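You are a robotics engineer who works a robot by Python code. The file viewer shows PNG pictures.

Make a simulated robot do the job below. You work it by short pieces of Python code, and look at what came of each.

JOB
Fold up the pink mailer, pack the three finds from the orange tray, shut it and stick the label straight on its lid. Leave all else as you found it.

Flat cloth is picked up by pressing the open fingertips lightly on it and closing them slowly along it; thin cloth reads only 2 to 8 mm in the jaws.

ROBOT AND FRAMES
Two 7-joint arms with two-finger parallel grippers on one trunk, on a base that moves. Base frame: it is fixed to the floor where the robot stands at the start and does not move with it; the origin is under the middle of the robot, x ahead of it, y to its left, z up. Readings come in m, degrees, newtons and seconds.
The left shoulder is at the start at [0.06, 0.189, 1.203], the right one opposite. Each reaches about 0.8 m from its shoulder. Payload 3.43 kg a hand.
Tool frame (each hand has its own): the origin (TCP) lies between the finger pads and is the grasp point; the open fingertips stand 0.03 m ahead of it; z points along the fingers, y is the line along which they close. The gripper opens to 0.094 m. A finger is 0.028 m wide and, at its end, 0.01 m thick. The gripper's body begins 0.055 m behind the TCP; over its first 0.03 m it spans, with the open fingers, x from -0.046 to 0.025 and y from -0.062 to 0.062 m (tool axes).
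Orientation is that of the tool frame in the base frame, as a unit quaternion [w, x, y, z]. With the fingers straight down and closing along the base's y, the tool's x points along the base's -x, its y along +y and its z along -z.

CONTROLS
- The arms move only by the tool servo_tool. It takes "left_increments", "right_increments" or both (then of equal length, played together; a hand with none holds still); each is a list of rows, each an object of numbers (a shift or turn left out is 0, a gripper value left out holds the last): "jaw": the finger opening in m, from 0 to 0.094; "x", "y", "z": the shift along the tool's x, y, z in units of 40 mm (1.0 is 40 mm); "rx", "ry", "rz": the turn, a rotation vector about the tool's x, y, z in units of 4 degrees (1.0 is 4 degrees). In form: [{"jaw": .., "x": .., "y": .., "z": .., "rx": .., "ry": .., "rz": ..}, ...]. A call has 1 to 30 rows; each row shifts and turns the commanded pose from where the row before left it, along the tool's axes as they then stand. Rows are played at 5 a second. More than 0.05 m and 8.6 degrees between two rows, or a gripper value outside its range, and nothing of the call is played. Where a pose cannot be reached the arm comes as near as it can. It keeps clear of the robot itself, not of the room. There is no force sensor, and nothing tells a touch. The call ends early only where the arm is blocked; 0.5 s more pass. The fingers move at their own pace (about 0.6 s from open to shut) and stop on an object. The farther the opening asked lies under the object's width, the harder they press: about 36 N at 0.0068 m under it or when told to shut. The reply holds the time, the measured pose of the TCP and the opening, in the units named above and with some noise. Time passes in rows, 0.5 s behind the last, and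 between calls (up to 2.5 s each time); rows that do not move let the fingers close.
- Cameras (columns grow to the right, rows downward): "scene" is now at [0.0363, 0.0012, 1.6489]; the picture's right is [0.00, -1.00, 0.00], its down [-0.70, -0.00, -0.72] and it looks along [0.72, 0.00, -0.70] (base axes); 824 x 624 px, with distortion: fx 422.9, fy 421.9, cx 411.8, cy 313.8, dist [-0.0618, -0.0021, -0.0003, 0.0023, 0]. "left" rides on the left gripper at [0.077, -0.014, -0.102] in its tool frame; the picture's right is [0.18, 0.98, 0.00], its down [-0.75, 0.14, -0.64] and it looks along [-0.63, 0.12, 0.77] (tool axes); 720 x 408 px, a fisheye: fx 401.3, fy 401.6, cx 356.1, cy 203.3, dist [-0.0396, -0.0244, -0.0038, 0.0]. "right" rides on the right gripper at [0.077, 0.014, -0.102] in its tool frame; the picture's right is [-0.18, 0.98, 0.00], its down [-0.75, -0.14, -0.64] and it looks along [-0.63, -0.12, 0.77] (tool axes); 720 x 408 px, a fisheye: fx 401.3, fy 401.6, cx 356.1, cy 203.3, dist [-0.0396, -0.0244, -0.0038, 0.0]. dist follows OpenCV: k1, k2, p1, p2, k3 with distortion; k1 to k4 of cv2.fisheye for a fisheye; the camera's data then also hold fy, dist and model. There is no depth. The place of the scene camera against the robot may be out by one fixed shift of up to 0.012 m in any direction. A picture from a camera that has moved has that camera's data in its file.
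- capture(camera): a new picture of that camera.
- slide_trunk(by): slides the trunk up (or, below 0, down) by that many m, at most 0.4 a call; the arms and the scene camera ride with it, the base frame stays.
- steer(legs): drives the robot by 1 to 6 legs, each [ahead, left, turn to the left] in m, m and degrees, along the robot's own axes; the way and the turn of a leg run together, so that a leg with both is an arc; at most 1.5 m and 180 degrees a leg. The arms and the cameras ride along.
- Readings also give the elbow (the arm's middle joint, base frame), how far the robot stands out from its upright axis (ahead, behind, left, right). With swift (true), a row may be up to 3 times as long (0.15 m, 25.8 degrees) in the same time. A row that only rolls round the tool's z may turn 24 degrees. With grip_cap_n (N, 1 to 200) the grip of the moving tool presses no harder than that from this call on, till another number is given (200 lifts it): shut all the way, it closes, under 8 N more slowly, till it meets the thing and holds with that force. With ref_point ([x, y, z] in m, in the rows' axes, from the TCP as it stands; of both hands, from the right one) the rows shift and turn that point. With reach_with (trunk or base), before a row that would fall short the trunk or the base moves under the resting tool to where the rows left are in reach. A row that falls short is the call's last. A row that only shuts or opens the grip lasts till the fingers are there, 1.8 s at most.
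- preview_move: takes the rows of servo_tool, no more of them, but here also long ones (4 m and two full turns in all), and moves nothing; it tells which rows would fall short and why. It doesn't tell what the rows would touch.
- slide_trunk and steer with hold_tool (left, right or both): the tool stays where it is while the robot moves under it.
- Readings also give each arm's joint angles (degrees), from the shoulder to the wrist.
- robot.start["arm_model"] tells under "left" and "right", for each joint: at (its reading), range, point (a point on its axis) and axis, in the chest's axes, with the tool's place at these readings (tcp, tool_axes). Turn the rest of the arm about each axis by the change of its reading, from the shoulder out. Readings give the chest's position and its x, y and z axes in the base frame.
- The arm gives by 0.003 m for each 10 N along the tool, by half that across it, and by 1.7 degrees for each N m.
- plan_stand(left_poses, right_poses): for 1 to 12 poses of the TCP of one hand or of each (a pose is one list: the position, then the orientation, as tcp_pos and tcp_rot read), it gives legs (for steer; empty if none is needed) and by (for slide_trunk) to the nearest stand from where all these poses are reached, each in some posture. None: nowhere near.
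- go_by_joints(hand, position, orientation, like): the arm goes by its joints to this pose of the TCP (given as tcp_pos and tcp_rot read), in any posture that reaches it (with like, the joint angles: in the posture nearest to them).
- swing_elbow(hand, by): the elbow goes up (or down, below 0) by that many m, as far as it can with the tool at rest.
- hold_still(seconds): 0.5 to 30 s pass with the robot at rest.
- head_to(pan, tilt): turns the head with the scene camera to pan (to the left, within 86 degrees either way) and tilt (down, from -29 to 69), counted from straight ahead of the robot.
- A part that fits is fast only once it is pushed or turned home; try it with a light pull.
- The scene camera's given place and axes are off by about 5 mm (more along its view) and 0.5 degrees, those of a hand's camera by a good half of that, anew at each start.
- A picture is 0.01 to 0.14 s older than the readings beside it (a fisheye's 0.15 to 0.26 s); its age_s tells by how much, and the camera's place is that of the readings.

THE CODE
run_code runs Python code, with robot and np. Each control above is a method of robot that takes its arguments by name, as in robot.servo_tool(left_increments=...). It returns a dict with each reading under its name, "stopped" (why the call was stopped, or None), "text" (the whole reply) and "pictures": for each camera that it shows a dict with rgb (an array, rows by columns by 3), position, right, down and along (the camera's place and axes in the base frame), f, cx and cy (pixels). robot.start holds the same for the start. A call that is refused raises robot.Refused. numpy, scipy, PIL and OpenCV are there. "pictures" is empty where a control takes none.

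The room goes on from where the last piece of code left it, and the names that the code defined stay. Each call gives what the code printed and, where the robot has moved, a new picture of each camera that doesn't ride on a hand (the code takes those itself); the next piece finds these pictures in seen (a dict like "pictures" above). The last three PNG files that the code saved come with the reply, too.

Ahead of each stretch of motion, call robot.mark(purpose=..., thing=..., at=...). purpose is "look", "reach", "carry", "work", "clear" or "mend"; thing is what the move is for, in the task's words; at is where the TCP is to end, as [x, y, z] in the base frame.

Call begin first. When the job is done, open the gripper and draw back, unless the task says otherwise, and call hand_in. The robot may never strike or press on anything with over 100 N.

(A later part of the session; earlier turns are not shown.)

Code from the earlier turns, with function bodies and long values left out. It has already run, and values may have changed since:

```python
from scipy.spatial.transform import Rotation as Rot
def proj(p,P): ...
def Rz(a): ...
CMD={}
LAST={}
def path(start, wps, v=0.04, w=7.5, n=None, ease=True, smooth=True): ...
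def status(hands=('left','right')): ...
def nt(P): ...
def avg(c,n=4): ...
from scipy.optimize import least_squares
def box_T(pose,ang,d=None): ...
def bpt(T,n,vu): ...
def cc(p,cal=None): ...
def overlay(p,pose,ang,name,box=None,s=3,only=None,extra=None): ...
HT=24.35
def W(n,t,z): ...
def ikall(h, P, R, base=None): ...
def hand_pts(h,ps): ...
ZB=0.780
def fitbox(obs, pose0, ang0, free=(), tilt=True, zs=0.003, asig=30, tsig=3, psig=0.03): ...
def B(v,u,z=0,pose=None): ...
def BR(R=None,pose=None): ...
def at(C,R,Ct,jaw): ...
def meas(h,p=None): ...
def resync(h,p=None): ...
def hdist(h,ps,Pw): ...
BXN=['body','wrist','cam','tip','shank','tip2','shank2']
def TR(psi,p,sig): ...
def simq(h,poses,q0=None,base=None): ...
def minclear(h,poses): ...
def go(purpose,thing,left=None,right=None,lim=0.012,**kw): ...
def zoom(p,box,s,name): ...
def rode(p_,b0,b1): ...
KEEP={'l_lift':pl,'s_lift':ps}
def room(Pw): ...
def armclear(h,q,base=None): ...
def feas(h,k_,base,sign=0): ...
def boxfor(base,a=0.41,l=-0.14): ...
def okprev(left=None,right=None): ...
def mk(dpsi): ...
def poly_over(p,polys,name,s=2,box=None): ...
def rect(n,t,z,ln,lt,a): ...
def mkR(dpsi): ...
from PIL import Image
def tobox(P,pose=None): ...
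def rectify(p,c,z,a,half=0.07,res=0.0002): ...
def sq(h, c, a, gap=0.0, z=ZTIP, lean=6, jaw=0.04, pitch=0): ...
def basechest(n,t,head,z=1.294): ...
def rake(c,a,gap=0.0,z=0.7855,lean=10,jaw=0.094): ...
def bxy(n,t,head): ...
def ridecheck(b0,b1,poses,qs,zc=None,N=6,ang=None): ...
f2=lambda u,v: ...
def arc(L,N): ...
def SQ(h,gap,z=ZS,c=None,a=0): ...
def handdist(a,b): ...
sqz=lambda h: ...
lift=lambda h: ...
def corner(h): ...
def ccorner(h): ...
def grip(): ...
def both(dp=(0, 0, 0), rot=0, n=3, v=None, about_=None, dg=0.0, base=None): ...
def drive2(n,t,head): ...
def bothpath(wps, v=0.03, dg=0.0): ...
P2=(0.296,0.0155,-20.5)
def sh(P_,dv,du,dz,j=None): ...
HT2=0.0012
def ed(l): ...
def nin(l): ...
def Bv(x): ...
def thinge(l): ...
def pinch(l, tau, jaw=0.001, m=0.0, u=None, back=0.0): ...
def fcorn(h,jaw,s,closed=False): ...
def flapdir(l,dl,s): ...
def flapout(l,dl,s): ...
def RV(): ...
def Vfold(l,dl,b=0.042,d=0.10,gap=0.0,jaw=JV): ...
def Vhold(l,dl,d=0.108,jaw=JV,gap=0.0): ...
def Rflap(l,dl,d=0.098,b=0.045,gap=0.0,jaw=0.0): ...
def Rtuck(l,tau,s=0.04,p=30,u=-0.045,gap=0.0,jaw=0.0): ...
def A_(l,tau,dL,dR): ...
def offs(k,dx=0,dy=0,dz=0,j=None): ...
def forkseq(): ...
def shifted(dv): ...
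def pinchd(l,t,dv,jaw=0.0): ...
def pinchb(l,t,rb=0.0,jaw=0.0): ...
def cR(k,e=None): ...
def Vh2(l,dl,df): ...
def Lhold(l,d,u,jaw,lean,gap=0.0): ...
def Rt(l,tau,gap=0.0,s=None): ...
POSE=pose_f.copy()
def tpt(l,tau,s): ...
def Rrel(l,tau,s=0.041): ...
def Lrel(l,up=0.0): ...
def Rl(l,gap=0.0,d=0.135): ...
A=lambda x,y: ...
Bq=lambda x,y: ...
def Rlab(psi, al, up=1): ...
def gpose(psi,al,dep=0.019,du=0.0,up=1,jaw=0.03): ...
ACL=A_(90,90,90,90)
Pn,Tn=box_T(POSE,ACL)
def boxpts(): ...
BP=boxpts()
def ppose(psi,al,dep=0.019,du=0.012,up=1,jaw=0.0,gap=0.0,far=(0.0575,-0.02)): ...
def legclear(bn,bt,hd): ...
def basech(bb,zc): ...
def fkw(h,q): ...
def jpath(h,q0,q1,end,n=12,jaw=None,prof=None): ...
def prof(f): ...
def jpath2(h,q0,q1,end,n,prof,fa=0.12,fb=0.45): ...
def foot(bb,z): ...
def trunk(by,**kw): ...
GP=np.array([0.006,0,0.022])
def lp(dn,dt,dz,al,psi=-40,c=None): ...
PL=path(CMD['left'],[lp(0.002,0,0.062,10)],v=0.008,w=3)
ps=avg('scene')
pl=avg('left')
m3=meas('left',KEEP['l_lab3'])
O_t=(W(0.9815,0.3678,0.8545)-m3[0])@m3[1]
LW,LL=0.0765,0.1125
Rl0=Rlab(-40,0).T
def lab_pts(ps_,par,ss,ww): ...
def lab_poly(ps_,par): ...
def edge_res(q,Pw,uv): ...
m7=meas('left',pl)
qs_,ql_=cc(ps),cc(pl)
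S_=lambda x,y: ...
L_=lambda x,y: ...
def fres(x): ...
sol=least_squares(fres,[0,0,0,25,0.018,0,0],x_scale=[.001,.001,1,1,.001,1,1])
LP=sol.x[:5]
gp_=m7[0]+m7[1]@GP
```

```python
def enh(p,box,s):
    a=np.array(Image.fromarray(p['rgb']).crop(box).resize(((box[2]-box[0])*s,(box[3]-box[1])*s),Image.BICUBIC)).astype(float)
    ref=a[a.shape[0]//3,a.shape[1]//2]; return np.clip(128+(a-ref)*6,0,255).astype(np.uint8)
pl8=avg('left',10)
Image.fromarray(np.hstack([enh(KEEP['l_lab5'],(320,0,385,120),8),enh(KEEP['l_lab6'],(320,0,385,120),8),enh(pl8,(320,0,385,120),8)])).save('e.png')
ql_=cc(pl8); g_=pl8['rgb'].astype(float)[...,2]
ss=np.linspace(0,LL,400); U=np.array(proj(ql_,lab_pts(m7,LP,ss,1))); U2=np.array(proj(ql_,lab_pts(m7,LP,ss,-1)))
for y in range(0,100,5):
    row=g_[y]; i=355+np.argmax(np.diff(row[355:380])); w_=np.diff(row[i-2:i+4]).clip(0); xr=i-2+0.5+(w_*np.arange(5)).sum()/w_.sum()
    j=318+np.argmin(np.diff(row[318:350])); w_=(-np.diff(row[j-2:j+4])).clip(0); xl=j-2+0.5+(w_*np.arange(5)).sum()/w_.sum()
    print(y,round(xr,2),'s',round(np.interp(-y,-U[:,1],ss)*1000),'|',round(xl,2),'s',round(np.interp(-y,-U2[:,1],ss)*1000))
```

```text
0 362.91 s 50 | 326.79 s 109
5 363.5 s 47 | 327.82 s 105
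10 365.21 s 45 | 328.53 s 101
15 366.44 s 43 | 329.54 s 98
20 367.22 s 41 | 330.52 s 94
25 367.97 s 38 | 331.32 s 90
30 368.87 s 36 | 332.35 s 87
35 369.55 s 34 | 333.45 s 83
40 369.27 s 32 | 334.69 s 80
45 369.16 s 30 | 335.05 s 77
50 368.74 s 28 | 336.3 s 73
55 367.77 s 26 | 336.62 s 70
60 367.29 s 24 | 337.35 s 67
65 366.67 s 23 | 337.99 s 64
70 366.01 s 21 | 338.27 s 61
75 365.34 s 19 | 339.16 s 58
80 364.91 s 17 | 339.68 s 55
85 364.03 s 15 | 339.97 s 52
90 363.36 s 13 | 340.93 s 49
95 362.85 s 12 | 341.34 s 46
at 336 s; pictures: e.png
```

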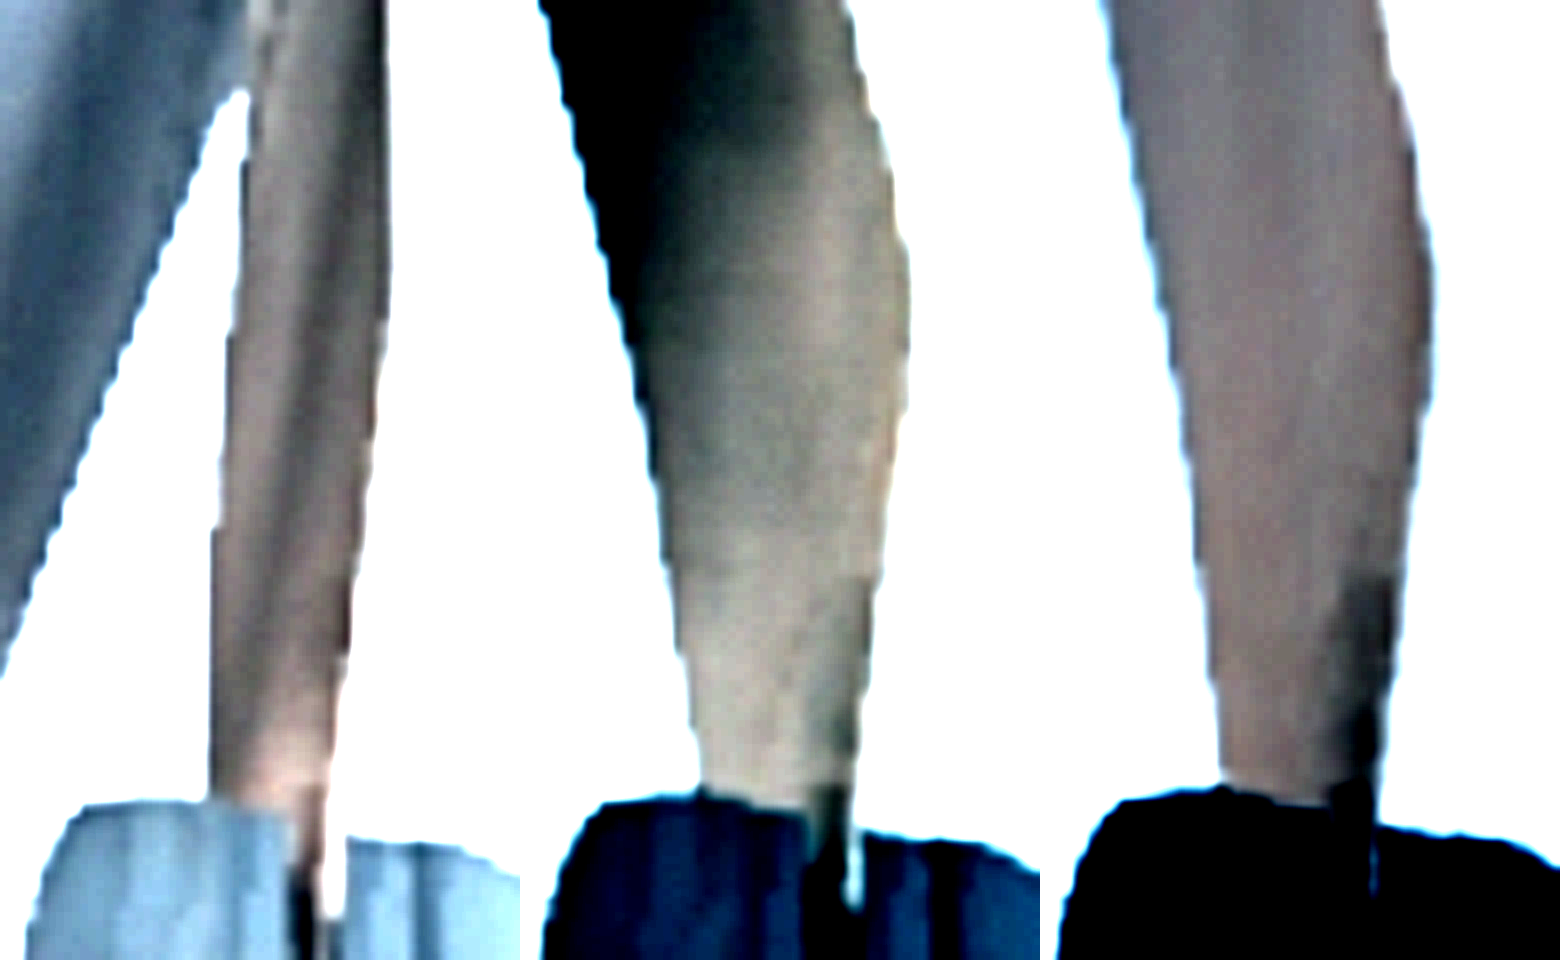

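```python
LV,LU=0.0017,-0.019      # label centre on the lid (box frame)
ZL=0.079
def lpose(al,h,vfar=None,jaw=0.0,du=0.0,back=0.0):
    # left pose with the pinched patch h above the lid; patch placed where it belongs on the flat label, moved forward by 'back'
    R=BR(Rz(-LP[2])@Rlab(-40,al)); off=(GP-O_t)@Rl0-np.array([LP[0],LP[1],0])
    return at(B(LV-LL/2+off[0]+back,LU+off[1]+du,ZL+h),R,GP,jaw)
def rpose(s,gap,p=24,psi=0): return at(B(LV-LL/2+s,LU,ZL+gap),TR(psi,p,90),(0,0.009,0.03),0.0)
print(np.round(rpose(0.097,0)[1].T@[0,0,-1],2))
for bn,bt,hd in ((0.29,0.015,-21),(0.27,0.0,-25),(0.25,0.03,-25),(0.25,-0.05,-25),(0.21,0.0,-25),(0.21,0.06,-25),(0.27,0.08,-25),(0.27,0.13,-25)):
    base=basechest(bn,bt,hd,1.287); o=[]
    for h,k_ in (('left',lpose(6,0.018)),('left',lpose(6,0.07)),('right',rpose(0.097,0)),('right',rpose(0.016,0))):
        sols=[s for s in ikall(h,k_[0],k_[1],base)]
        if not sols: o.append(None); continue
        q_,mg=min(sols,key=lambda s:abs(s[0][2]-66)+(100 if s[0][5]>0 else 0)); o.append((np.round(q_).astype(int).tolist(),round(mg)))
    print(bn,bt,hd,*o)
```

```text
[0.   0.41 0.91]
0.29 0.015 -21 ([-51, 79, 66, 41, 15, -91, -84], 24) ([-51, 66, 66, 58, 15, -96, -83], 19) ([-9, 40, 66, 62, 9, -12, -95], 29) ([-10, 36, 66, 82, 5, -28, -89], 29)
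0.27 0.0 -25 ([-42, 79, 66, 45, 10, -95, -84], 20) ([-42, 67, 66, 62, 10, -100, -84], 15) ([-16, 42, 66, 53, 33, -6, -116], 29) ([-18, 37, 66, 75, 11, -22, -91], 29)
0.25 0.03 -25 ([-41, 79, 66, 37, 8, -88, -86], 27) ([-41, 66, 66, 55, 8, -93, -85], 22) ([-12, 46, 66, 44, 115, -2, 158], 14) ([-13, 38, 66, 69, 7, -17, -92], 29)
0.25 -0.05 -25 ([-30, 80, 66, 51, -3, -102, -87], 13) ([-30, 68, 66, 67, -3, -107, -87], 8) ([-24, 44, 66, 47, 83, -6, -159], 13) ([-28, 38, 66, 71, 26, -18, -96], 29)
0.21 0.0 -25 ([-29, 79, 66, 39, -4, -89, -86], 26) ([-29, 66, 66, 56, -4, -94, -87], 21) ([-17, 51, 66, 30, 159, -10, 119], 5) ([-19, 40, 66, 59, 27, -10, -106], 29)
0.21 0.06 -25 ([-36, 82, 66, 24, 4, -77, -87], 22) ([-36, 67, 66, 44, 3, -83, -86], 29) ([-9, 62, 36, 57, 157, -1, 114], 7) ([-10, 41, 66, 56, 5, -7, -94], 29)
0.27 0.08 -25 ([-49, 81, 66, 26, 17, -79, -88], 24) ([-49, 67, 66, 46, 16, -84, -86], 29) ([-4, 45, 66, 46, -78, -2, -15], 29) ([-3, 38, 66, 70, -7, -18, -88], 29)
0.27 0.13 -25 ([-51, 89, 66, 4, 21, -65, -94], 2) ([-51, 70, 66, 31, 20, -73, -90], 29) ([2, 48, 66, 38, -139, -6, 39], 25) ([5, 39, 66, 64, -23, -14, -80], 29)
at 336 s; pictures: none, as the robot has not moved
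```

```python
b0=np.array(LAST['robot x, y, heading']); BB=(0.285,0.025,-22); b1=bxy(*BB); cz0=LAST['chest position'][2]; qL=LAST['left_joint angles']
fs=np.linspace(0,1,9)
c1=[round(armclear('left',qL,basech(b0+(b1-b0)*f,cz0))['sheet'],3) for f in fs]; print(c1)
c2=[round(min(minclear('left',[rode(CMD['left'],b0,b0+(b1-b0)*f)]).values()),3) for f in fs]; print(c2)
c3=[round(min(minclear('right',[rode(CMD['right'],b0,b0+(b1-b0)*f)]).values()),3) for f in fs]; print(c3)
c4=[round(float(hdist('right',rode(CMD['right'],b0,b0+(b1-b0)*f),BP).min()),3) for f in fs]; print(c4)
c5=[round(min(float(v.min()) for v in room(lab_poly(rode(CMD['left'],b0,b0+(b1-b0)*f),LP)).values()),3) for f in fs]; print('label',c5)
if min(c1+c2+c3+c4+c5)>0.045:
    robot.mark(purpose='carry',thing='label',at=list(map(float,rode(CMD['left'],b0,b1)[0])))
    r=drive2(BB[0],BB[1],HT+BB[2])
    ps=avg('scene'); pr=avg('right'); pl=avg('left')
    overlay(ps,POSE,ACL,'s.png',(380,400,600,560),6,only=['lid','front','floor','base']); overlay(pr,POSE,ACL,'r.png',None,2,only=['lid','front'])
    print(list(Pn.keys()))
```

```text
[0.106, 0.092, 0.09, 0.092, 0.094, 0.096, 0.098, 0.1, 0.102]
[0.108, 0.091, 0.087, 0.089, 0.091, 0.094, 0.096, 0.098, 0.1]
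[0.073, 0.1, 0.129, 0.162, 0.167, 0.167, 0.167, 0.167, 0.167]
[0.148, 0.131, 0.118, 0.108, 0.101, 0.094, 0.088, 0.084, 0.084]
label [0.103, 0.101, 0.099, 0.097, 0.094, 0.092, 0.09, 0.088, 0.086]
stopped None base [0.2774 0.0195 0.    ] -21.55 chest z 1.2866 1.2864
left pos [0.8609 0.4728 1.0297] err mm [ 5.8  2.7 -2.1] rot err [ 0.3 -0.1  0.1] jaw 0.0 q [24.8, 54.0, 58.9, 41.2, -46.0, -63.5, -65.2]
right pos [ 0.6489 -0.1174  0.974 ] err mm [ 5.7  1.7 -0.1] rot err [-0.1  0.2  0.3] jaw 0.0 q [19.1, 13.8, 67.8, 93.8, -23.3, -19.9, -86.0]
['floor', 'front', 'back', 'lid', 'tuck', 'feL', 'beL', 'dustL', 'outL', 'topL', 'inL', 'feR', 'beR', 'dustR', 'outR', 'topR', 'inR']
at 339 s; pictures: scene, s.png, r.png
```

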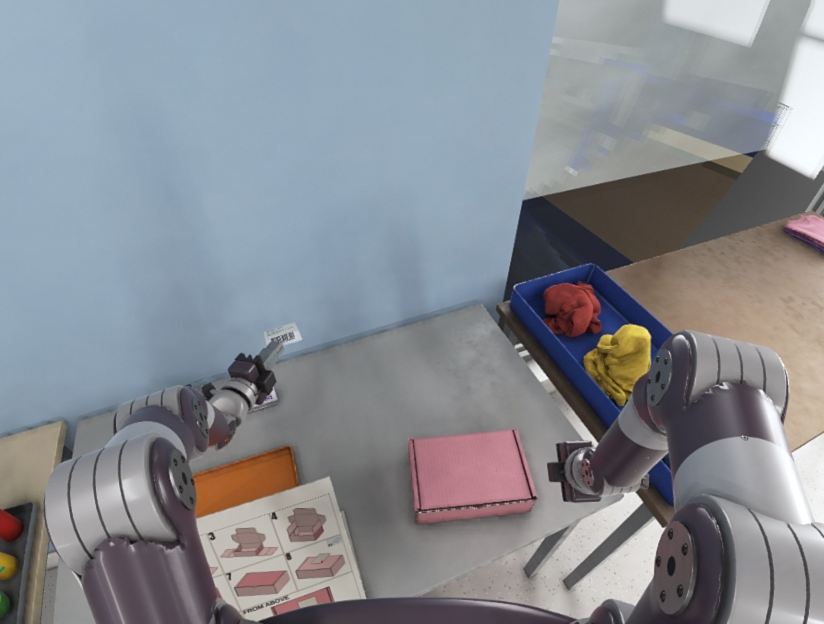

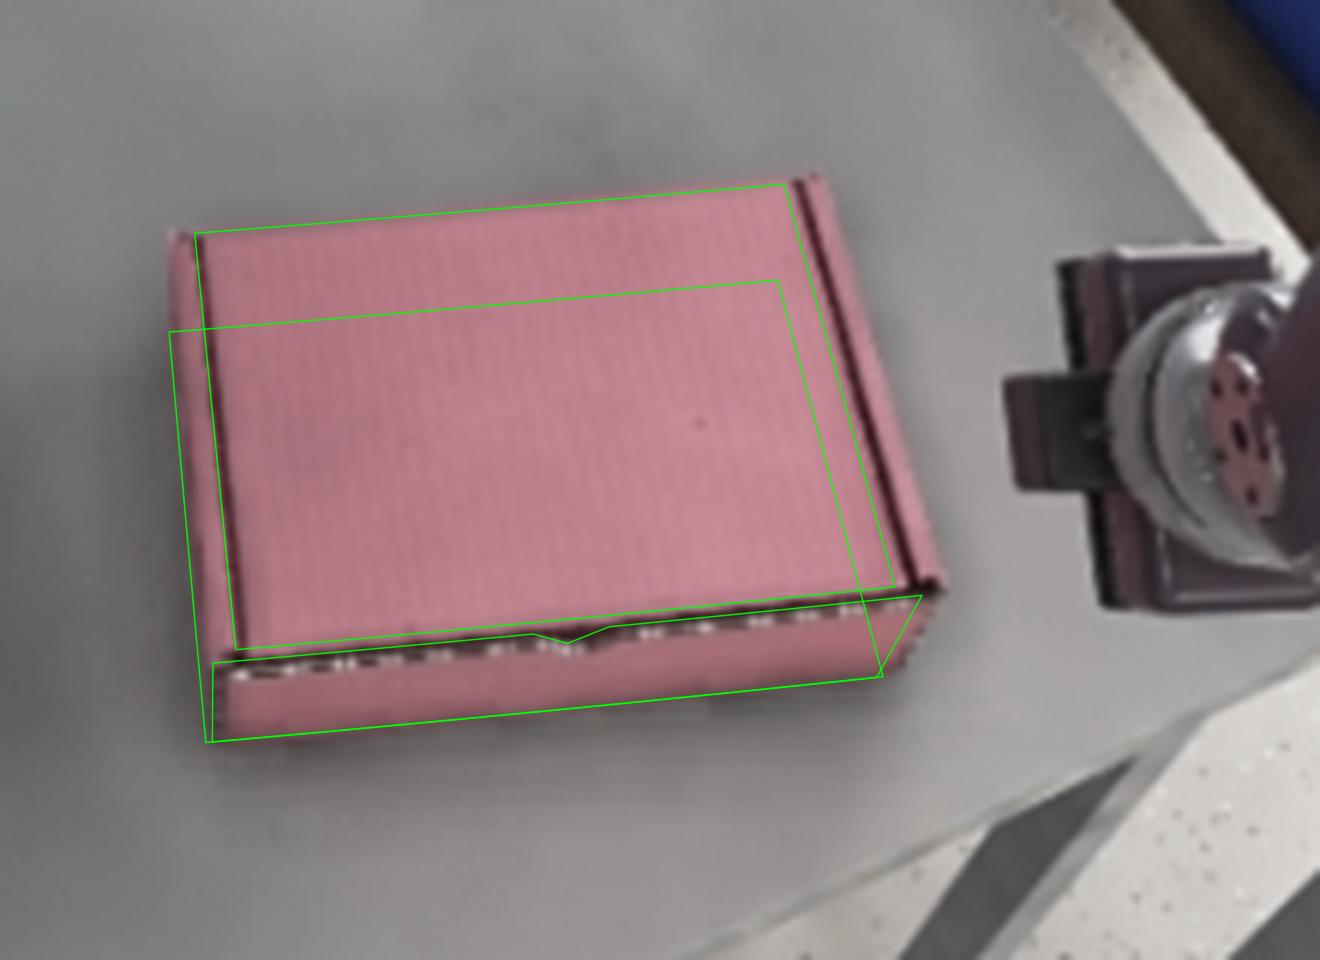

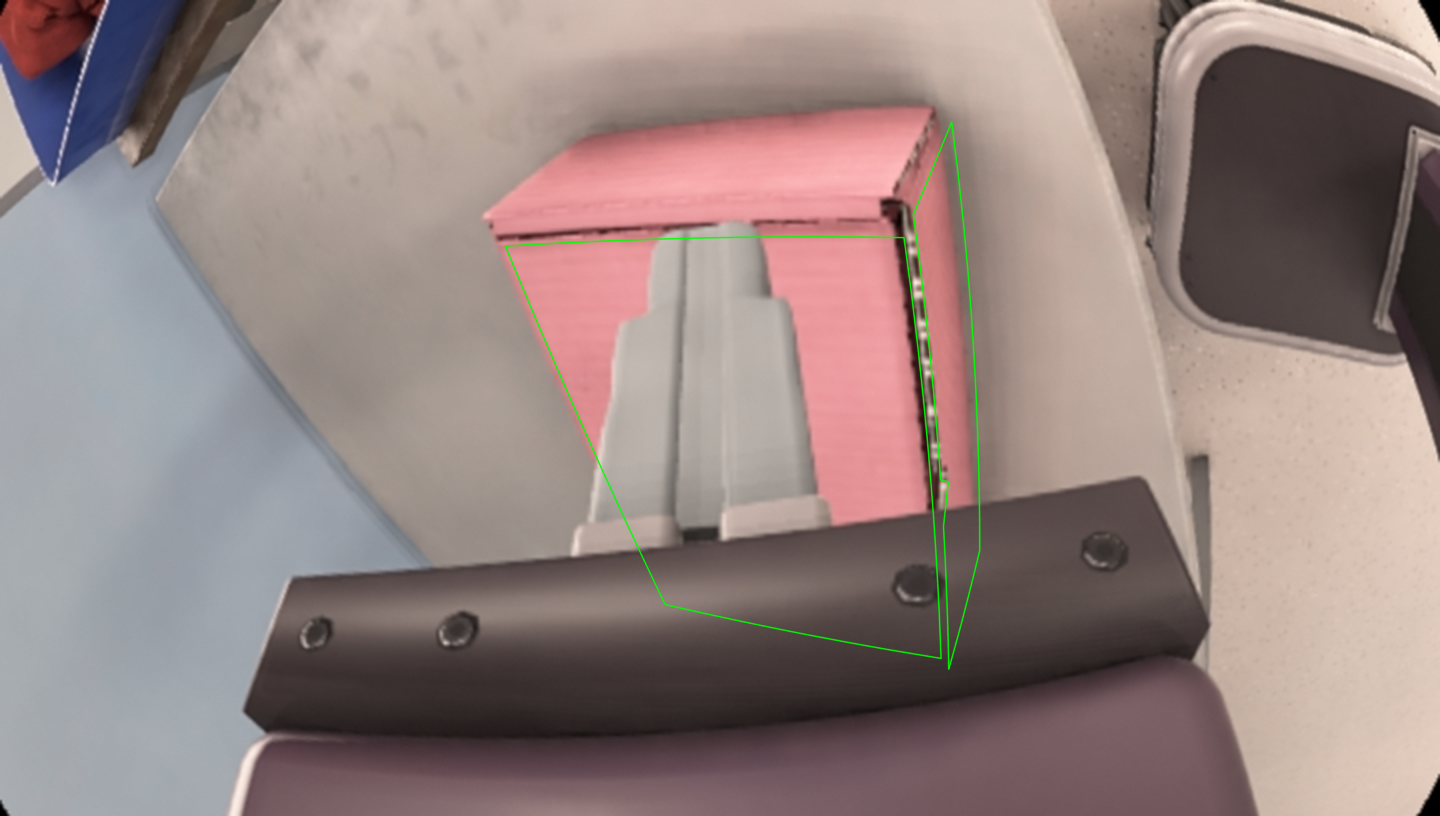

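```python
for h in ('left','right'): resync(h)
status()
Sx=lambda x,y:np.array([380+x/6-.5,400+y/6-.5]); Rx=lambda x,y:np.array([x/2-.5,y/2-.5])
print(np.round([tobox(x) for x in bpt(Tn,'lid',Pn['lid'][3])],3))
obs=[(ps,'lid',0,Sx(205,233)),(ps,'lid',1,Sx(245,652)),(ps,'lid',2,Sx(906,584)),(ps,'lid',3,Sx(792,179)),
     (pr,'lid',3,Rx(497,242)),(pr,'lid',2,Rx(893,221)),(pr,'lid',('l',1,2),Rx(926,505)),(pr,'lid',('l',0,3),Rx(592,458)),(pr,'lid',('l',2,3),Rx(640,232)),(pr,'lid',('l',2,3),Rx(790,223))]
P2,_=fitbox(obs,POSE[:4],ACL,free=(),tilt=False); print(P2,POSE)
POSE=np.r_[P2[:2],ZB,P2[3],0,0]; Pn,Tn=box_T(POSE,ACL); BP=boxpts()
overlay(ps,P2,ACL,'s.png',(380,400,600,560),6,only=['lid','front']); overlay(pr,P2,ACL,'r.png',(220,30,520,280),4,only=['lid','front','outR'])
```

```text
left pos [0.8609 0.4728 1.0297] err mm [ 0.2  0.2 -0. ] rot err [ 0.   0.  -0.3] jaw 0.0 q [24.8, 54.0, 58.9, 41.2, -46.0, -63.5, -65.2]
right pos [ 0.6489 -0.1174  0.974 ] err mm [ 0.4 -0.3  0.6] rot err [0.1 0.  0. ] jaw 0.0 q [19.1, 13.8, 67.8, 93.8, -23.3, -19.9, -86.0]
[[ 0.08   0.113  0.078]
 [-0.076  0.113  0.078]
 [-0.076 -0.113  0.078]
 [ 0.08  -0.113  0.078]]
Traceback (most recent call last):
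  File "code318", line 7, in <module>
    P2,_=fitbox(obs,POSE[:4],ACL,free=(),tilt=False); print(P2,POSE)
         ~~~~~~^^^^^^^^^^^^^^^^^^^^^^^^^^^^^^^^^^^^^
  File "code27", line 18, in fitbox
    s=least_squares(f,np.r_[pose0,[ang0.get(n,0) for n in free]],x_scale='jac',loss='soft_l1',f_scale=2); f(s.x,True)
  File "code27", line 9, in f
    ps,a=un(x); P,T=box_T(ps,a); res=[]
                    ~~~~~^^^^^^
  File "code11", line 29, in box_T
    if len(pose)>4: R=R@Ry(pose[4])@Rx(pose[5])
                                    ~~^^^^^^^^^
TypeError: <lambda>() missing 1 required positional argument: 'y'
at 339 s; pictures: none, as the robot has not moved
```

```python
def Rx(a): return Rot.from_euler('x',a,degrees=True).as_matrix()
R2=lambda x,y:np.array([x/2-.5,y/2-.5])
obs=[(ps,'lid',0,Sx(205,233)),(ps,'lid',1,Sx(245,652)),(ps,'lid',2,Sx(906,584)),(ps,'lid',3,Sx(792,179)),
     (pr,'lid',3,R2(497,242)),(pr,'lid',2,R2(893,221)),(pr,'lid',('l',1,2),R2(926,505)),(pr,'lid',('l',0,3),R2(592,458)),(pr,'lid',('l',2,3),R2(640,232)),(pr,'lid',('l',2,3),R2(790,223))]
P2,_=fitbox(obs,POSE[:4],ACL,free=(),tilt=False); print(P2,POSE)
POSE=np.r_[P2[:2],ZB,P2[3],0,0]; Pn,Tn=box_T(POSE,ACL); BP=boxpts()
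overlay(ps,P2,ACL,'s.png',(380,400,600,560),6,only=['lid','front']); overlay(pr,P2,ACL,'r.png',(220,30,520,280),4,only=['lid','front','outR'])
```

```text
[[-0.4, -0.1], [1.0, -0.7], [0.2, -1.3], [-0.3, -0.4], [-0.2, -0.8], [-0.5, 1.1], [-1.5, 0.0], [-0.8, 0.0], [-0.8, 0.0], [0.7, 0.0]]
nt [ 0.6575 -0.2569  0.7804] skew -16.0 tilt [-0.  0.] {}
[ 0.7049  0.0371  0.7804  8.3161 -0.0005  0.0003] [0.7029 0.0409 0.78   7.5643 0.     0.    ]
at 339 s; pictures: s.png, r.png
```

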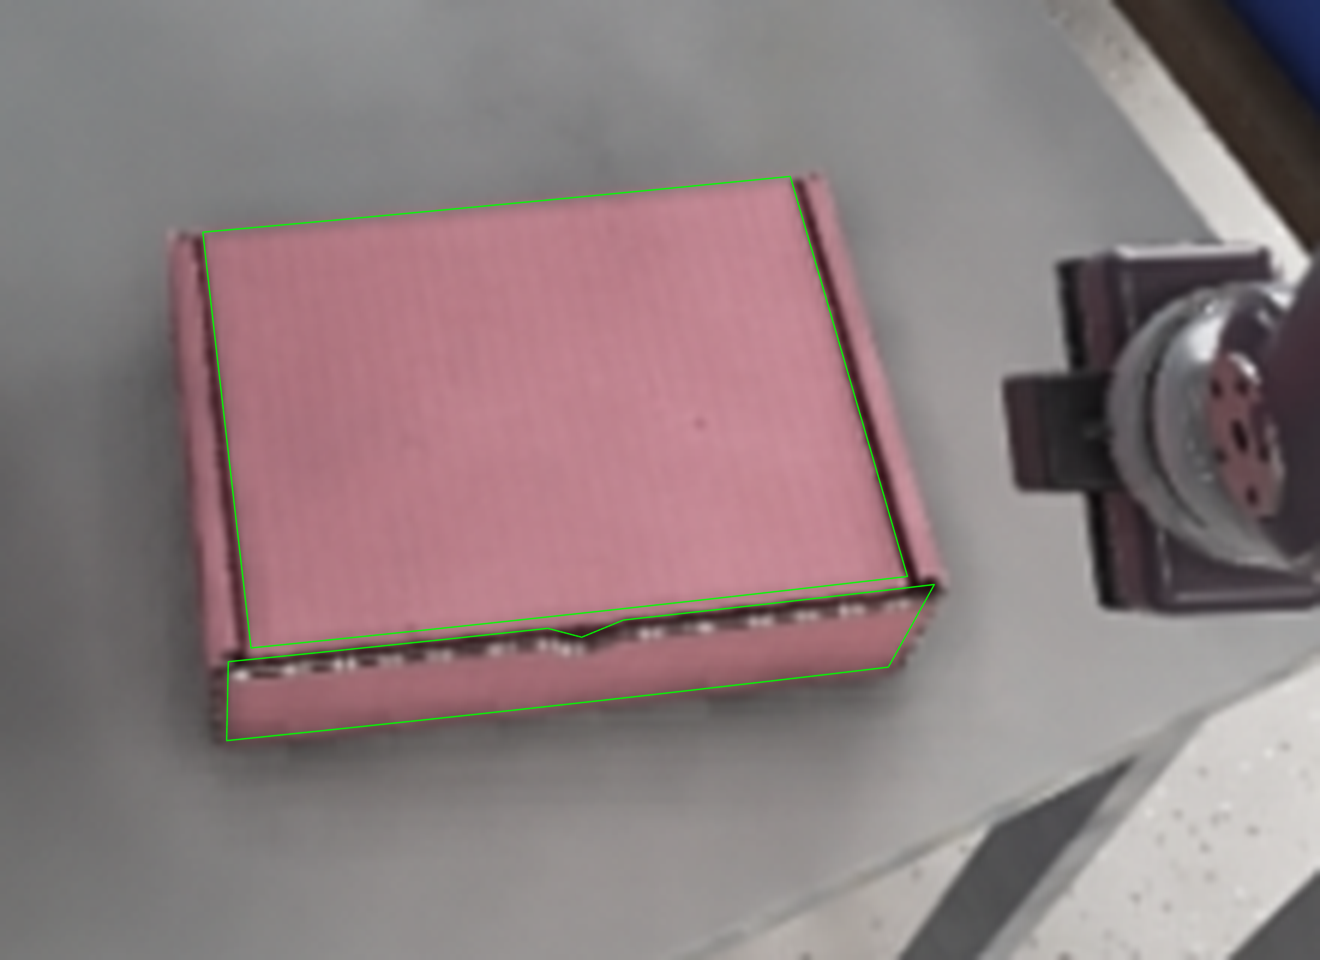

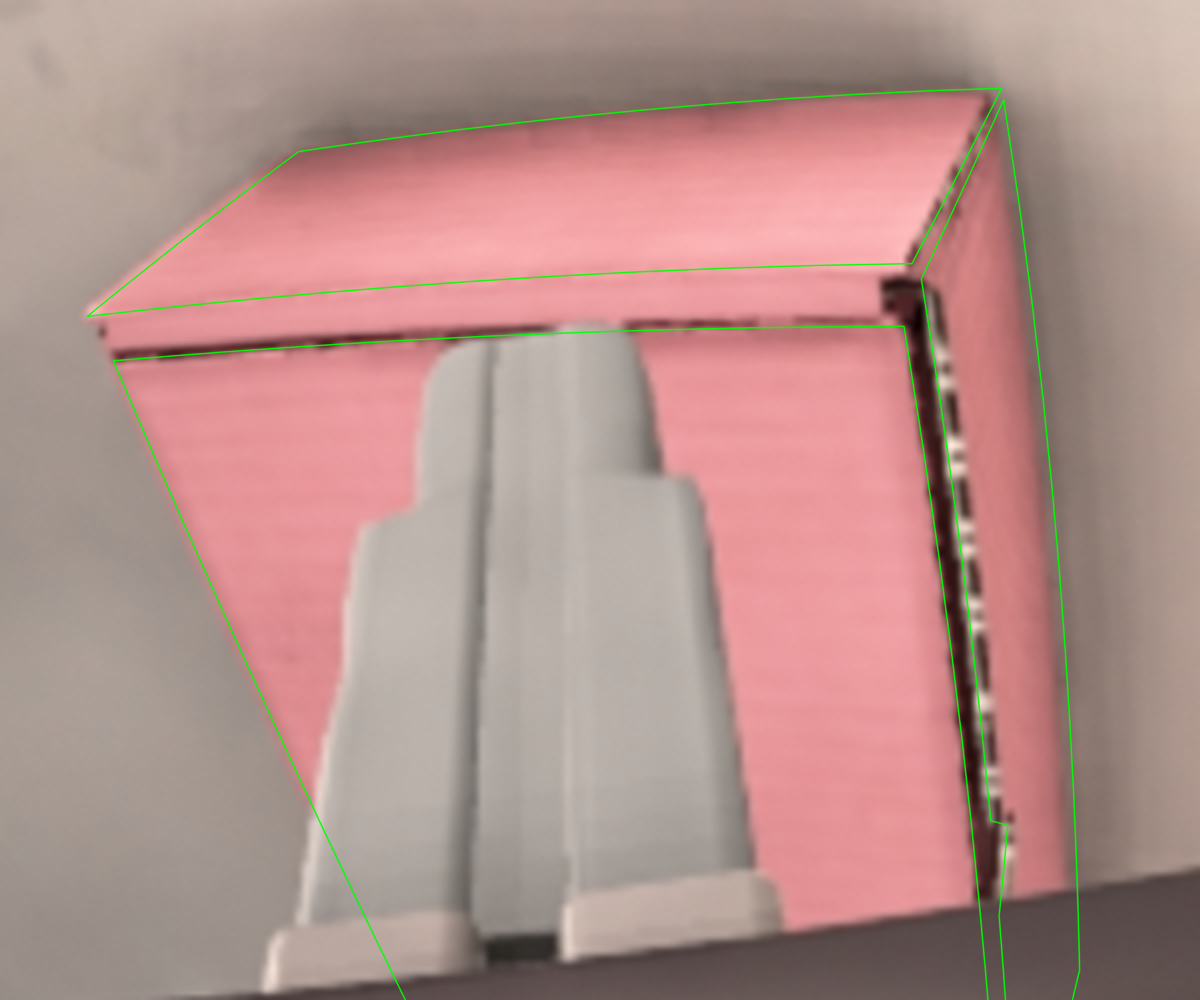

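```python
print(HT2); ZL=0.0783+HT2
LV=0.001
hov=lpose(6,0.055,back=0.005)
print('hover',nt(hov[0]),'far edge',np.round(tobox(lab_pts(hov,LP,[LL],0)[0]),4),'target far v',LV+LL/2)
Rm=Rz(HT)@Rlab(-50,8)
PL=path(CMD['left'],[(W(0.86,-0.17,1.04),Rm,0.0),(W(0.68,-0.235,0.975),BR(Rz(-LP[2])@Rlab(-40,6)),0.0),hov],v=0.04,w=6)
rh=rpose(0.097,0.075,p=32,psi=0); N=len(PL)
PR=path(CMD['right'],[rh],n=8); PR=[tuple(CMD['right'])]*(N-len(PR))+PR
Q,wst=simq('left',PL); QR,wr=simq('right',PR); print(N,wst,wr)
for k_,kr,q_,qr_ in zip(PL,PR,Q,QR):
    lb=lab_poly(k_,LP)
    print(np.round(nt(k_[0]),3),np.round(q_).astype(int),'stand',round(armclear('left',q_)['sheet'],3),round(min(minclear('left',[k_]).values()),3),'box',round(float(hdist('left',k_,BP).min()),3),'lab z',round(lb[:,2].min()-ZB-ZL,3),'R-lab',round(float(hdist('right',kr,lb).min()),3),'R-L',round(float(hdist('right',kr,hand_pts('left',k_)[0]).min()),3),np.round(qr_[4:]).astype(int))
print(okprev(left=PL,right=PR))
low=lpose(6,0.019); pin=rpose(0.097,0,p=32)
print('low: box',dict(zip(BXN,np.round(hdist('left',low,BP).min(1),4))),'R-L',round(float(hdist('right',pin,hand_pts('left',low)[0]).min()),3))
```

```text
0.0012
hover [ 0.5979 -0.2259  0.9167] far edge [ 0.0563 -0.0189  0.102 ] target far v 0.05725
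16 0.09571266742986723 0.03630143267468541
[0.969 0.053 1.032] [ 22  53  60  42 -44 -64 -67] stand 0.091 0.089 box 0.279 lab z 0.13 R-lab 0.52 R-L 0.499 [-23 -19 -86]
[0.95  0.013 1.035] [ 17  50  63  44 -40 -65 -69] stand 0.082 0.076 box 0.246 lab z 0.134 R-lab 0.479 R-L 0.459 [-23 -19 -86]
[ 0.933 -0.025  1.037] [ 12  48  65  45 -36 -65 -71] stand 0.071 0.064 box 0.216 lab z 0.136 R-lab 0.441 R-L 0.421 [-23 -19 -86]
[ 0.915 -0.06   1.039] [  7  46  67  46 -32 -66 -73] stand 0.061 0.052 box 0.19 lab z 0.138 R-lab 0.405 R-L 0.385 [-23 -19 -86]
[ 0.899 -0.094  1.04 ] [  2  46  67  46 -29 -66 -74] stand 0.051 0.041 box 0.17 lab z 0.14 R-lab 0.372 R-L 0.351 [-23 -19 -86]
[ 0.883 -0.125  1.04 ] [ -2  46  68  46 -26 -66 -75] stand 0.041 0.031 box 0.155 lab z 0.141 R-lab 0.342 R-L 0.32 [-23 -19 -86]
[ 0.868 -0.155  1.04 ] [ -6  46  67  45 -24 -66 -76] stand 0.034 0.027 box 0.146 lab z 0.141 R-lab 0.314 R-L 0.291 [-23 -19 -86]
[ 0.852 -0.181  1.039] [-10  47  67  45 -21 -65 -77] stand 0.032 0.035 box 0.142 lab z 0.141 R-lab 0.289 R-L 0.263 [-23 -19 -86]
[ 0.825 -0.202  1.033] [-15  47  69  45 -17 -67 -79] stand 0.026 0.034 box 0.132 lab z 0.136 R-lab 0.244 R-L 0.219 [-21 -20 -86]
[ 0.789 -0.217  1.021] [-20  47  71  46 -13 -70 -81] stand 0.024 0.025 box 0.117 lab z 0.125 R-lab 0.184 R-L 0.161 [-17 -20 -86]
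[ 0.748 -0.228  1.006] [-25  48  74  46  -9 -73 -83] stand 0.035 0.025 box 0.102 lab z 0.11 R-lab 0.125 R-L 0.109 [-13 -20 -87]
[ 0.708 -0.233  0.989] [-30  50  76  46  -4 -77 -85] stand 0.044 0.033 box 0.085 lab z 0.094 R-lab 0.073 R-L 0.071 [ -9 -20 -87]
[ 0.674 -0.235  0.972] [-35  53  77  45   0 -80 -86] stand 0.052 0.045 box 0.068 lab z 0.078 R-lab 0.014 R-L 0.042 [ -5 -19 -88]
[ 0.643 -0.234  0.952] [-41  57  77  43   5 -83 -86] stand 0.061 0.059 box 0.048 lab z 0.058 R-lab -0.007 R-L 0.018 [ -2 -19 -89]
[ 0.612 -0.229  0.928] [-46  63  77  40  11 -86 -86] stand 0.069 0.072 box 0.024 lab z 0.034 R-lab 0.029 R-L 0.043 [  2 -19 -91]
[ 0.598 -0.226  0.917] [-49  66  77  39  14 -87 -86] stand 0.072 0.074 box 0.021 lab z 0.022 R-lab 0.048 R-L 0.058 [  4 -18 -92]
True
low: box {'body': np.float64(0.0191), 'wrist': np.float64(0.0588), 'cam': np.float64(0.0156), 'tip': np.float64(0.0086), 'shank': np.float64(0.0044)} R-L 0.025
at 339 s; pictures: scene
```

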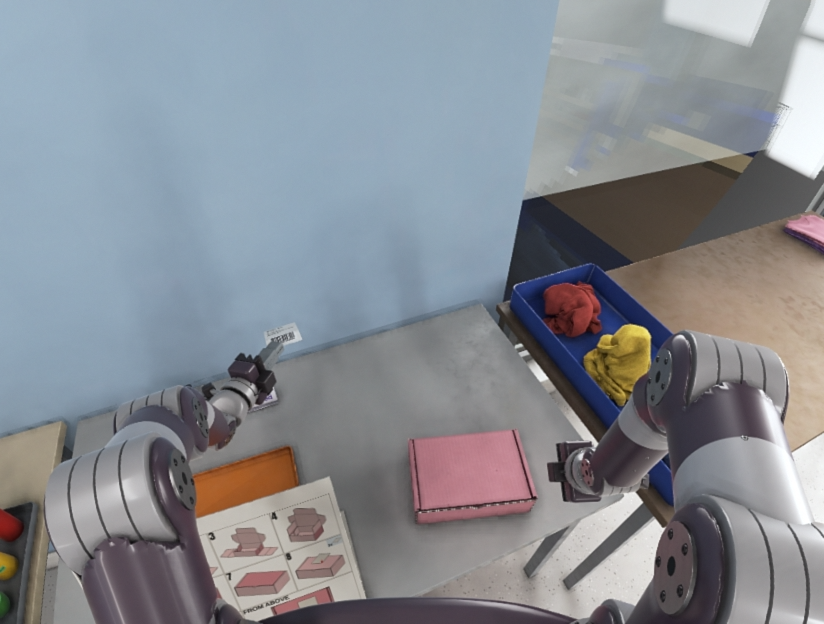

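```python
PL=path(CMD['left'],[(W(0.885,-0.185,1.065),Rz(HT)@Rlab(-48,9),0.0),(W(0.705,-0.262,1.01),BR(Rz(-LP[2])@Rlab(-39,7)),0.0),hov],v=0.04,w=6)
Q,wst=simq('left',PL); print(len(PL),wst); worst=9
for k_,q_ in zip(PL,Q):
    lb=lab_poly(k_,LP); a1=armclear('left',q_)['sheet']; a2=min(minclear('left',[k_]).values()); a3=float(hdist('right',CMD['right'],np.vstack([lb,hand_pts('left',k_)[0]])).min()); worst=min(worst,a1,a2,a3)
    print(np.round(nt(k_[0]),3),np.round(q_).astype(int),'stand',round(a1,3),round(a2,3),'box',round(float(hdist('left',k_,BP).min()),3),'lab z',round(lb[:,2].min()-ZB-ZL,3),'R',round(a3,3))
if worst>0.04:
    r=go('carry','label',left=PL)
    ps=avg('scene'); pr=avg('right'); pl=avg('left'); mL=meas('left',pl)
    tgt=[B(LV+a*LL/2,LU+b*LW/2,ZL) for a,b in ((1,1),(1,-1),(-1,-1),(-1,1))]
    lidp=bpt(Tn,'lid',Pn['lid'][3])
    poly_over(ps,[lab_poly(mL,LP),lidp],'s.png',6,(380,400,600,560)); poly_over(pr,[lab_poly(mL,LP),lidp],'r.png',2); poly_over(pl,[lab_poly(mL,LP),lidp],'l.png',2)
```

```text
17 0.0019424377360327566
[0.973 0.051 1.037] [ 22  52  60  42 -43 -63 -66] stand 0.097 0.094 box 0.282 lab z 0.135 R 0.5
[0.961 0.009 1.047] [ 16  49  62  44 -39 -62 -68] stand 0.095 0.088 box 0.254 lab z 0.146 R 0.461
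[ 0.948 -0.031  1.055] [ 11  46  64  45 -35 -62 -69] stand 0.09 0.081 box 0.23 lab z 0.153 R 0.423
[ 0.935 -0.068  1.06 ] [  6  45  65  46 -31 -62 -71] stand 0.084 0.074 box 0.21 lab z 0.158 R 0.388
[ 0.921 -0.104  1.063] [  1  44  65  46 -28 -61 -72] stand 0.077 0.065 box 0.194 lab z 0.162 R 0.355
[ 0.906 -0.137  1.064] [ -3  44  65  46 -25 -60 -73] stand 0.069 0.057 box 0.182 lab z 0.164 R 0.323
[ 0.892 -0.168  1.065] [ -7  45  64  45 -22 -60 -74] stand 0.067 0.06 box 0.176 lab z 0.164 R 0.294
[ 0.877 -0.198  1.064] [-11  46  64  44 -19 -59 -75] stand 0.069 0.066 box 0.172 lab z 0.164 R 0.266
[ 0.849 -0.224  1.059] [-16  45  65  44 -15 -60 -77] stand 0.066 0.067 box 0.162 lab z 0.16 R 0.231
[ 0.81  -0.244  1.049] [-21  45  67  45 -10 -62 -80] stand 0.064 0.06 box 0.148 lab z 0.151 R 0.192
[ 0.768 -0.258  1.036] [-27  45  70  46  -6 -66 -83] stand 0.068 0.059 box 0.133 lab z 0.138 R 0.153
[ 0.728 -0.264  1.021] [-31  45  73  47  -2 -69 -85] stand 0.075 0.064 box 0.118 lab z 0.124 R 0.123
[ 0.697 -0.26   1.006] [-35  47  75  47   0 -73 -86] stand 0.075 0.065 box 0.102 lab z 0.109 R 0.11
[ 0.669 -0.252  0.985] [-38  50  77  46   3 -77 -86] stand 0.075 0.067 box 0.082 lab z 0.089 R 0.106
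[ 0.64  -0.243  0.96 ] [-42  55  78  44   7 -81 -86] stand 0.074 0.071 box 0.056 lab z 0.065 R 0.088
[ 0.611 -0.232  0.931] [-47  62  77  40  11 -85 -86] stand 0.072 0.075 box 0.027 lab z 0.036 R 0.079
[ 0.598 -0.226  0.917] [-49  66  77  38  14 -86 -86] stand 0.072 0.074 box 0.021 lab z 0.022 R 0.082
every row is in reach
t 343.2 rows 17
left pos [0.6344 0.04   0.9155] err mm [-3.4 -0.7 -1.2] rot err [ 0.3  0.1 -0.2] jaw 0.0 q [-49.9, 72.1, 58.7, 58.2, 14.3, -94.0, -84.1]
at 343 s; pictures: scene, s.png, r.png, l.png
```

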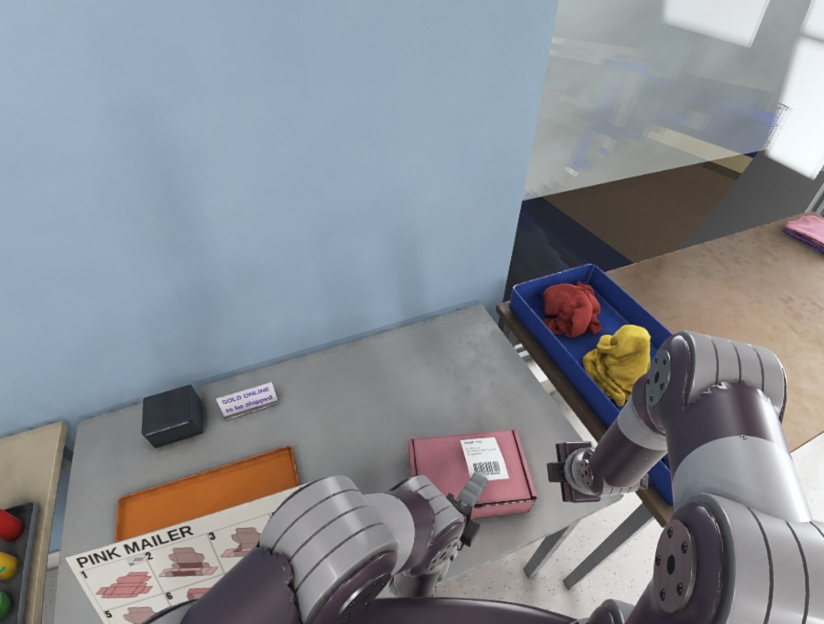

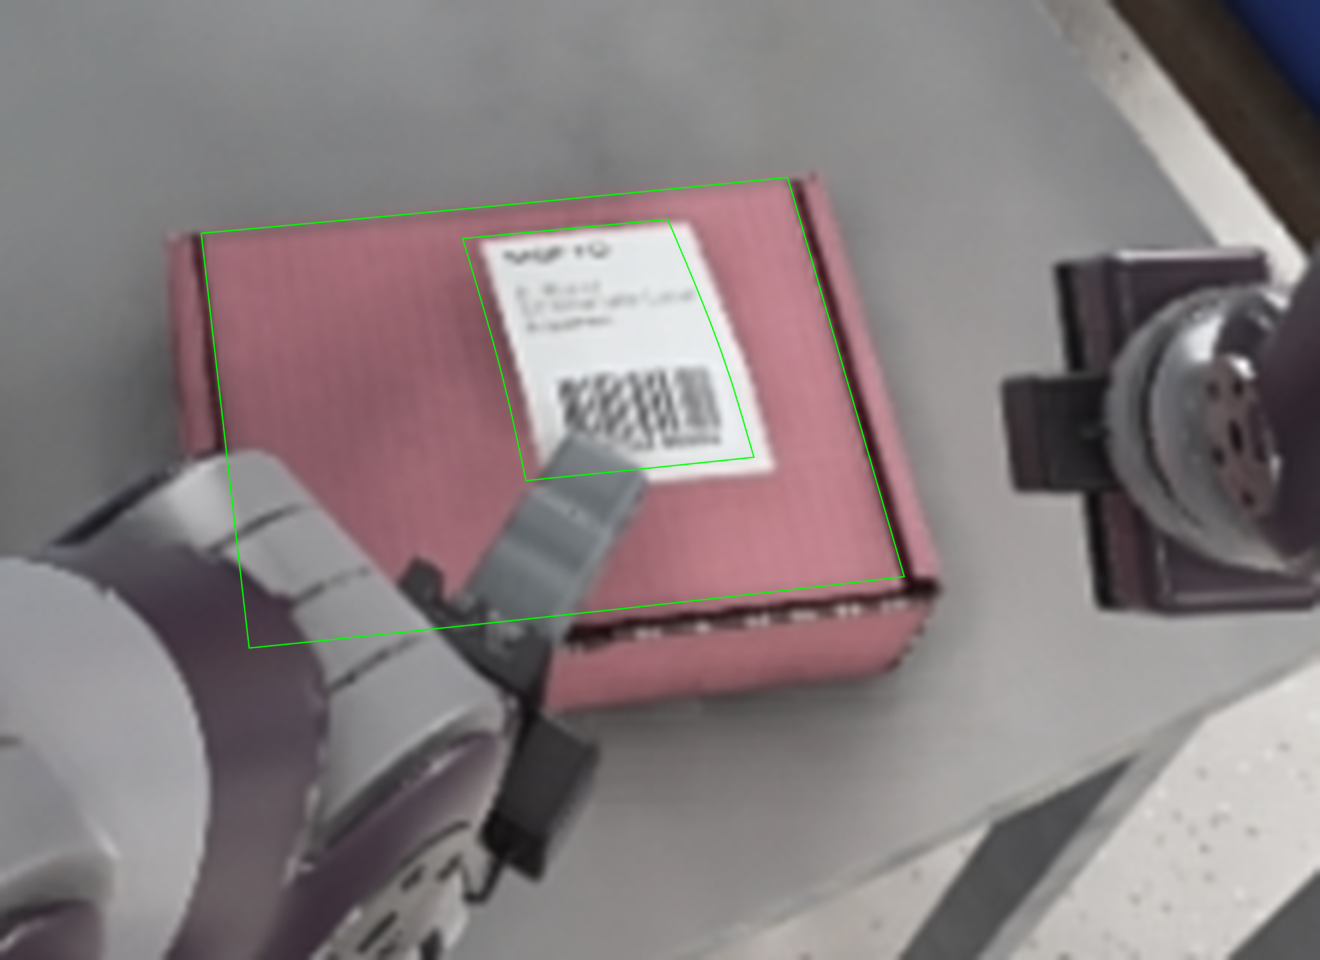

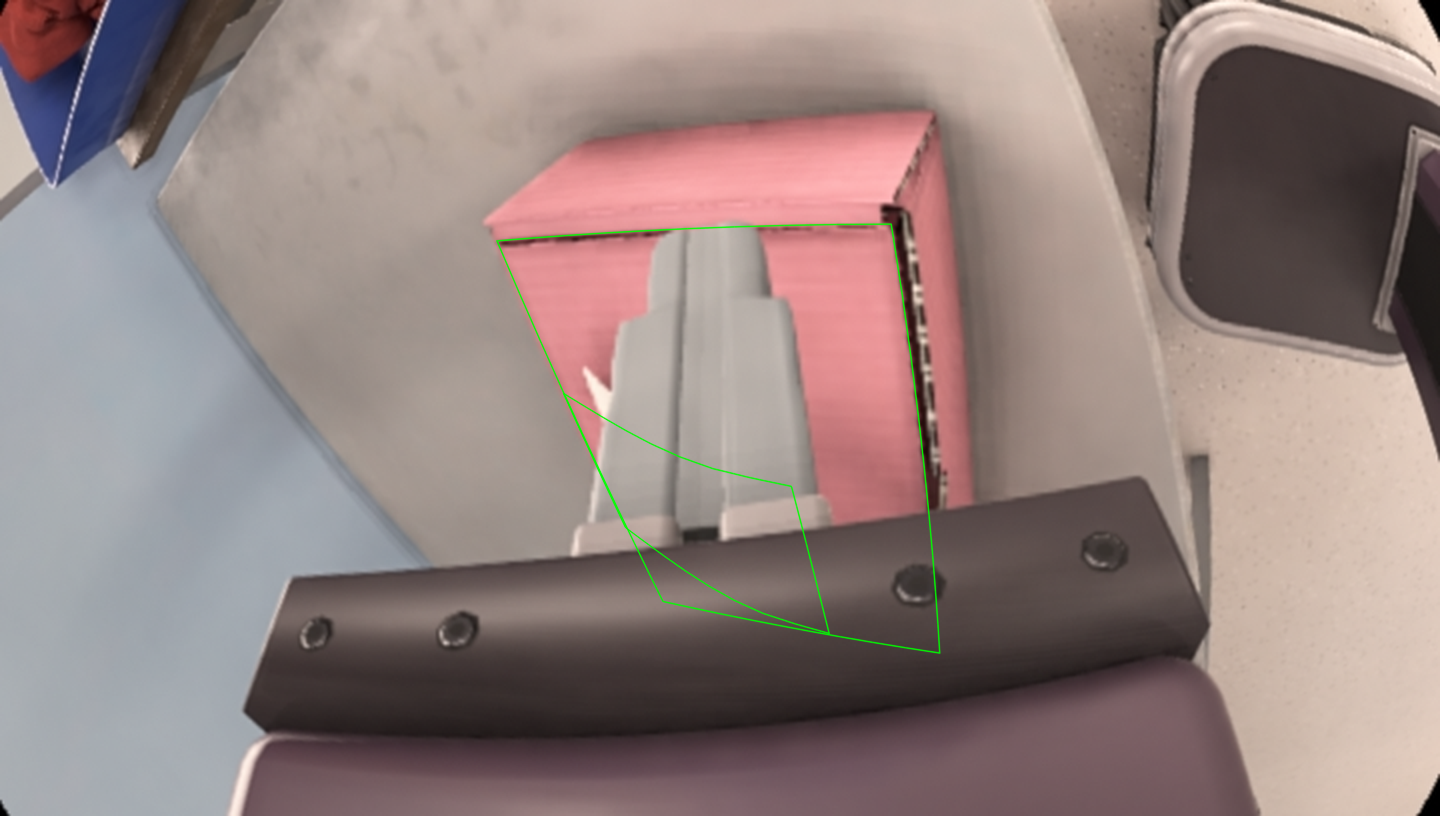

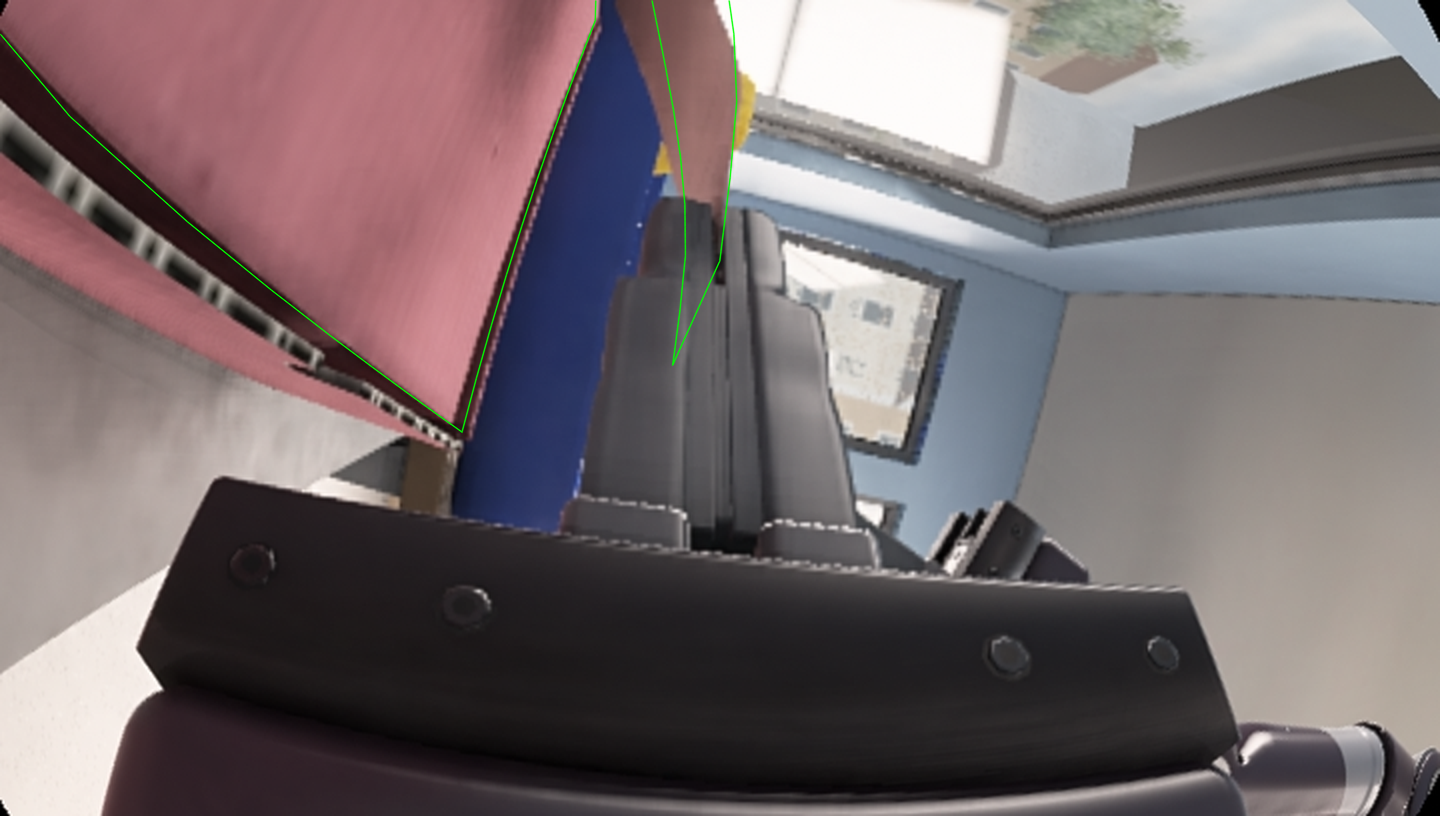

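```python
ps=avg('scene',8); pr=avg('right',6); pl=avg('left',6); mL=meas('left',pl)
zoom(ps,(440,420,540,520),10,'s.png'); zoom(pl,(270,0,410,140),7,'l.png'); zoom(pr,(270,160,340,230),10,'r.png')
print(np.round(tobox(mL[0]),4),np.round(tobox(CMD['left'][0]),4))
```

```text
[-0.0677  0.0135  0.1366] [-0.0658  0.0133  0.1367]
at 343 s; pictures: s.png, l.png, r.png
```

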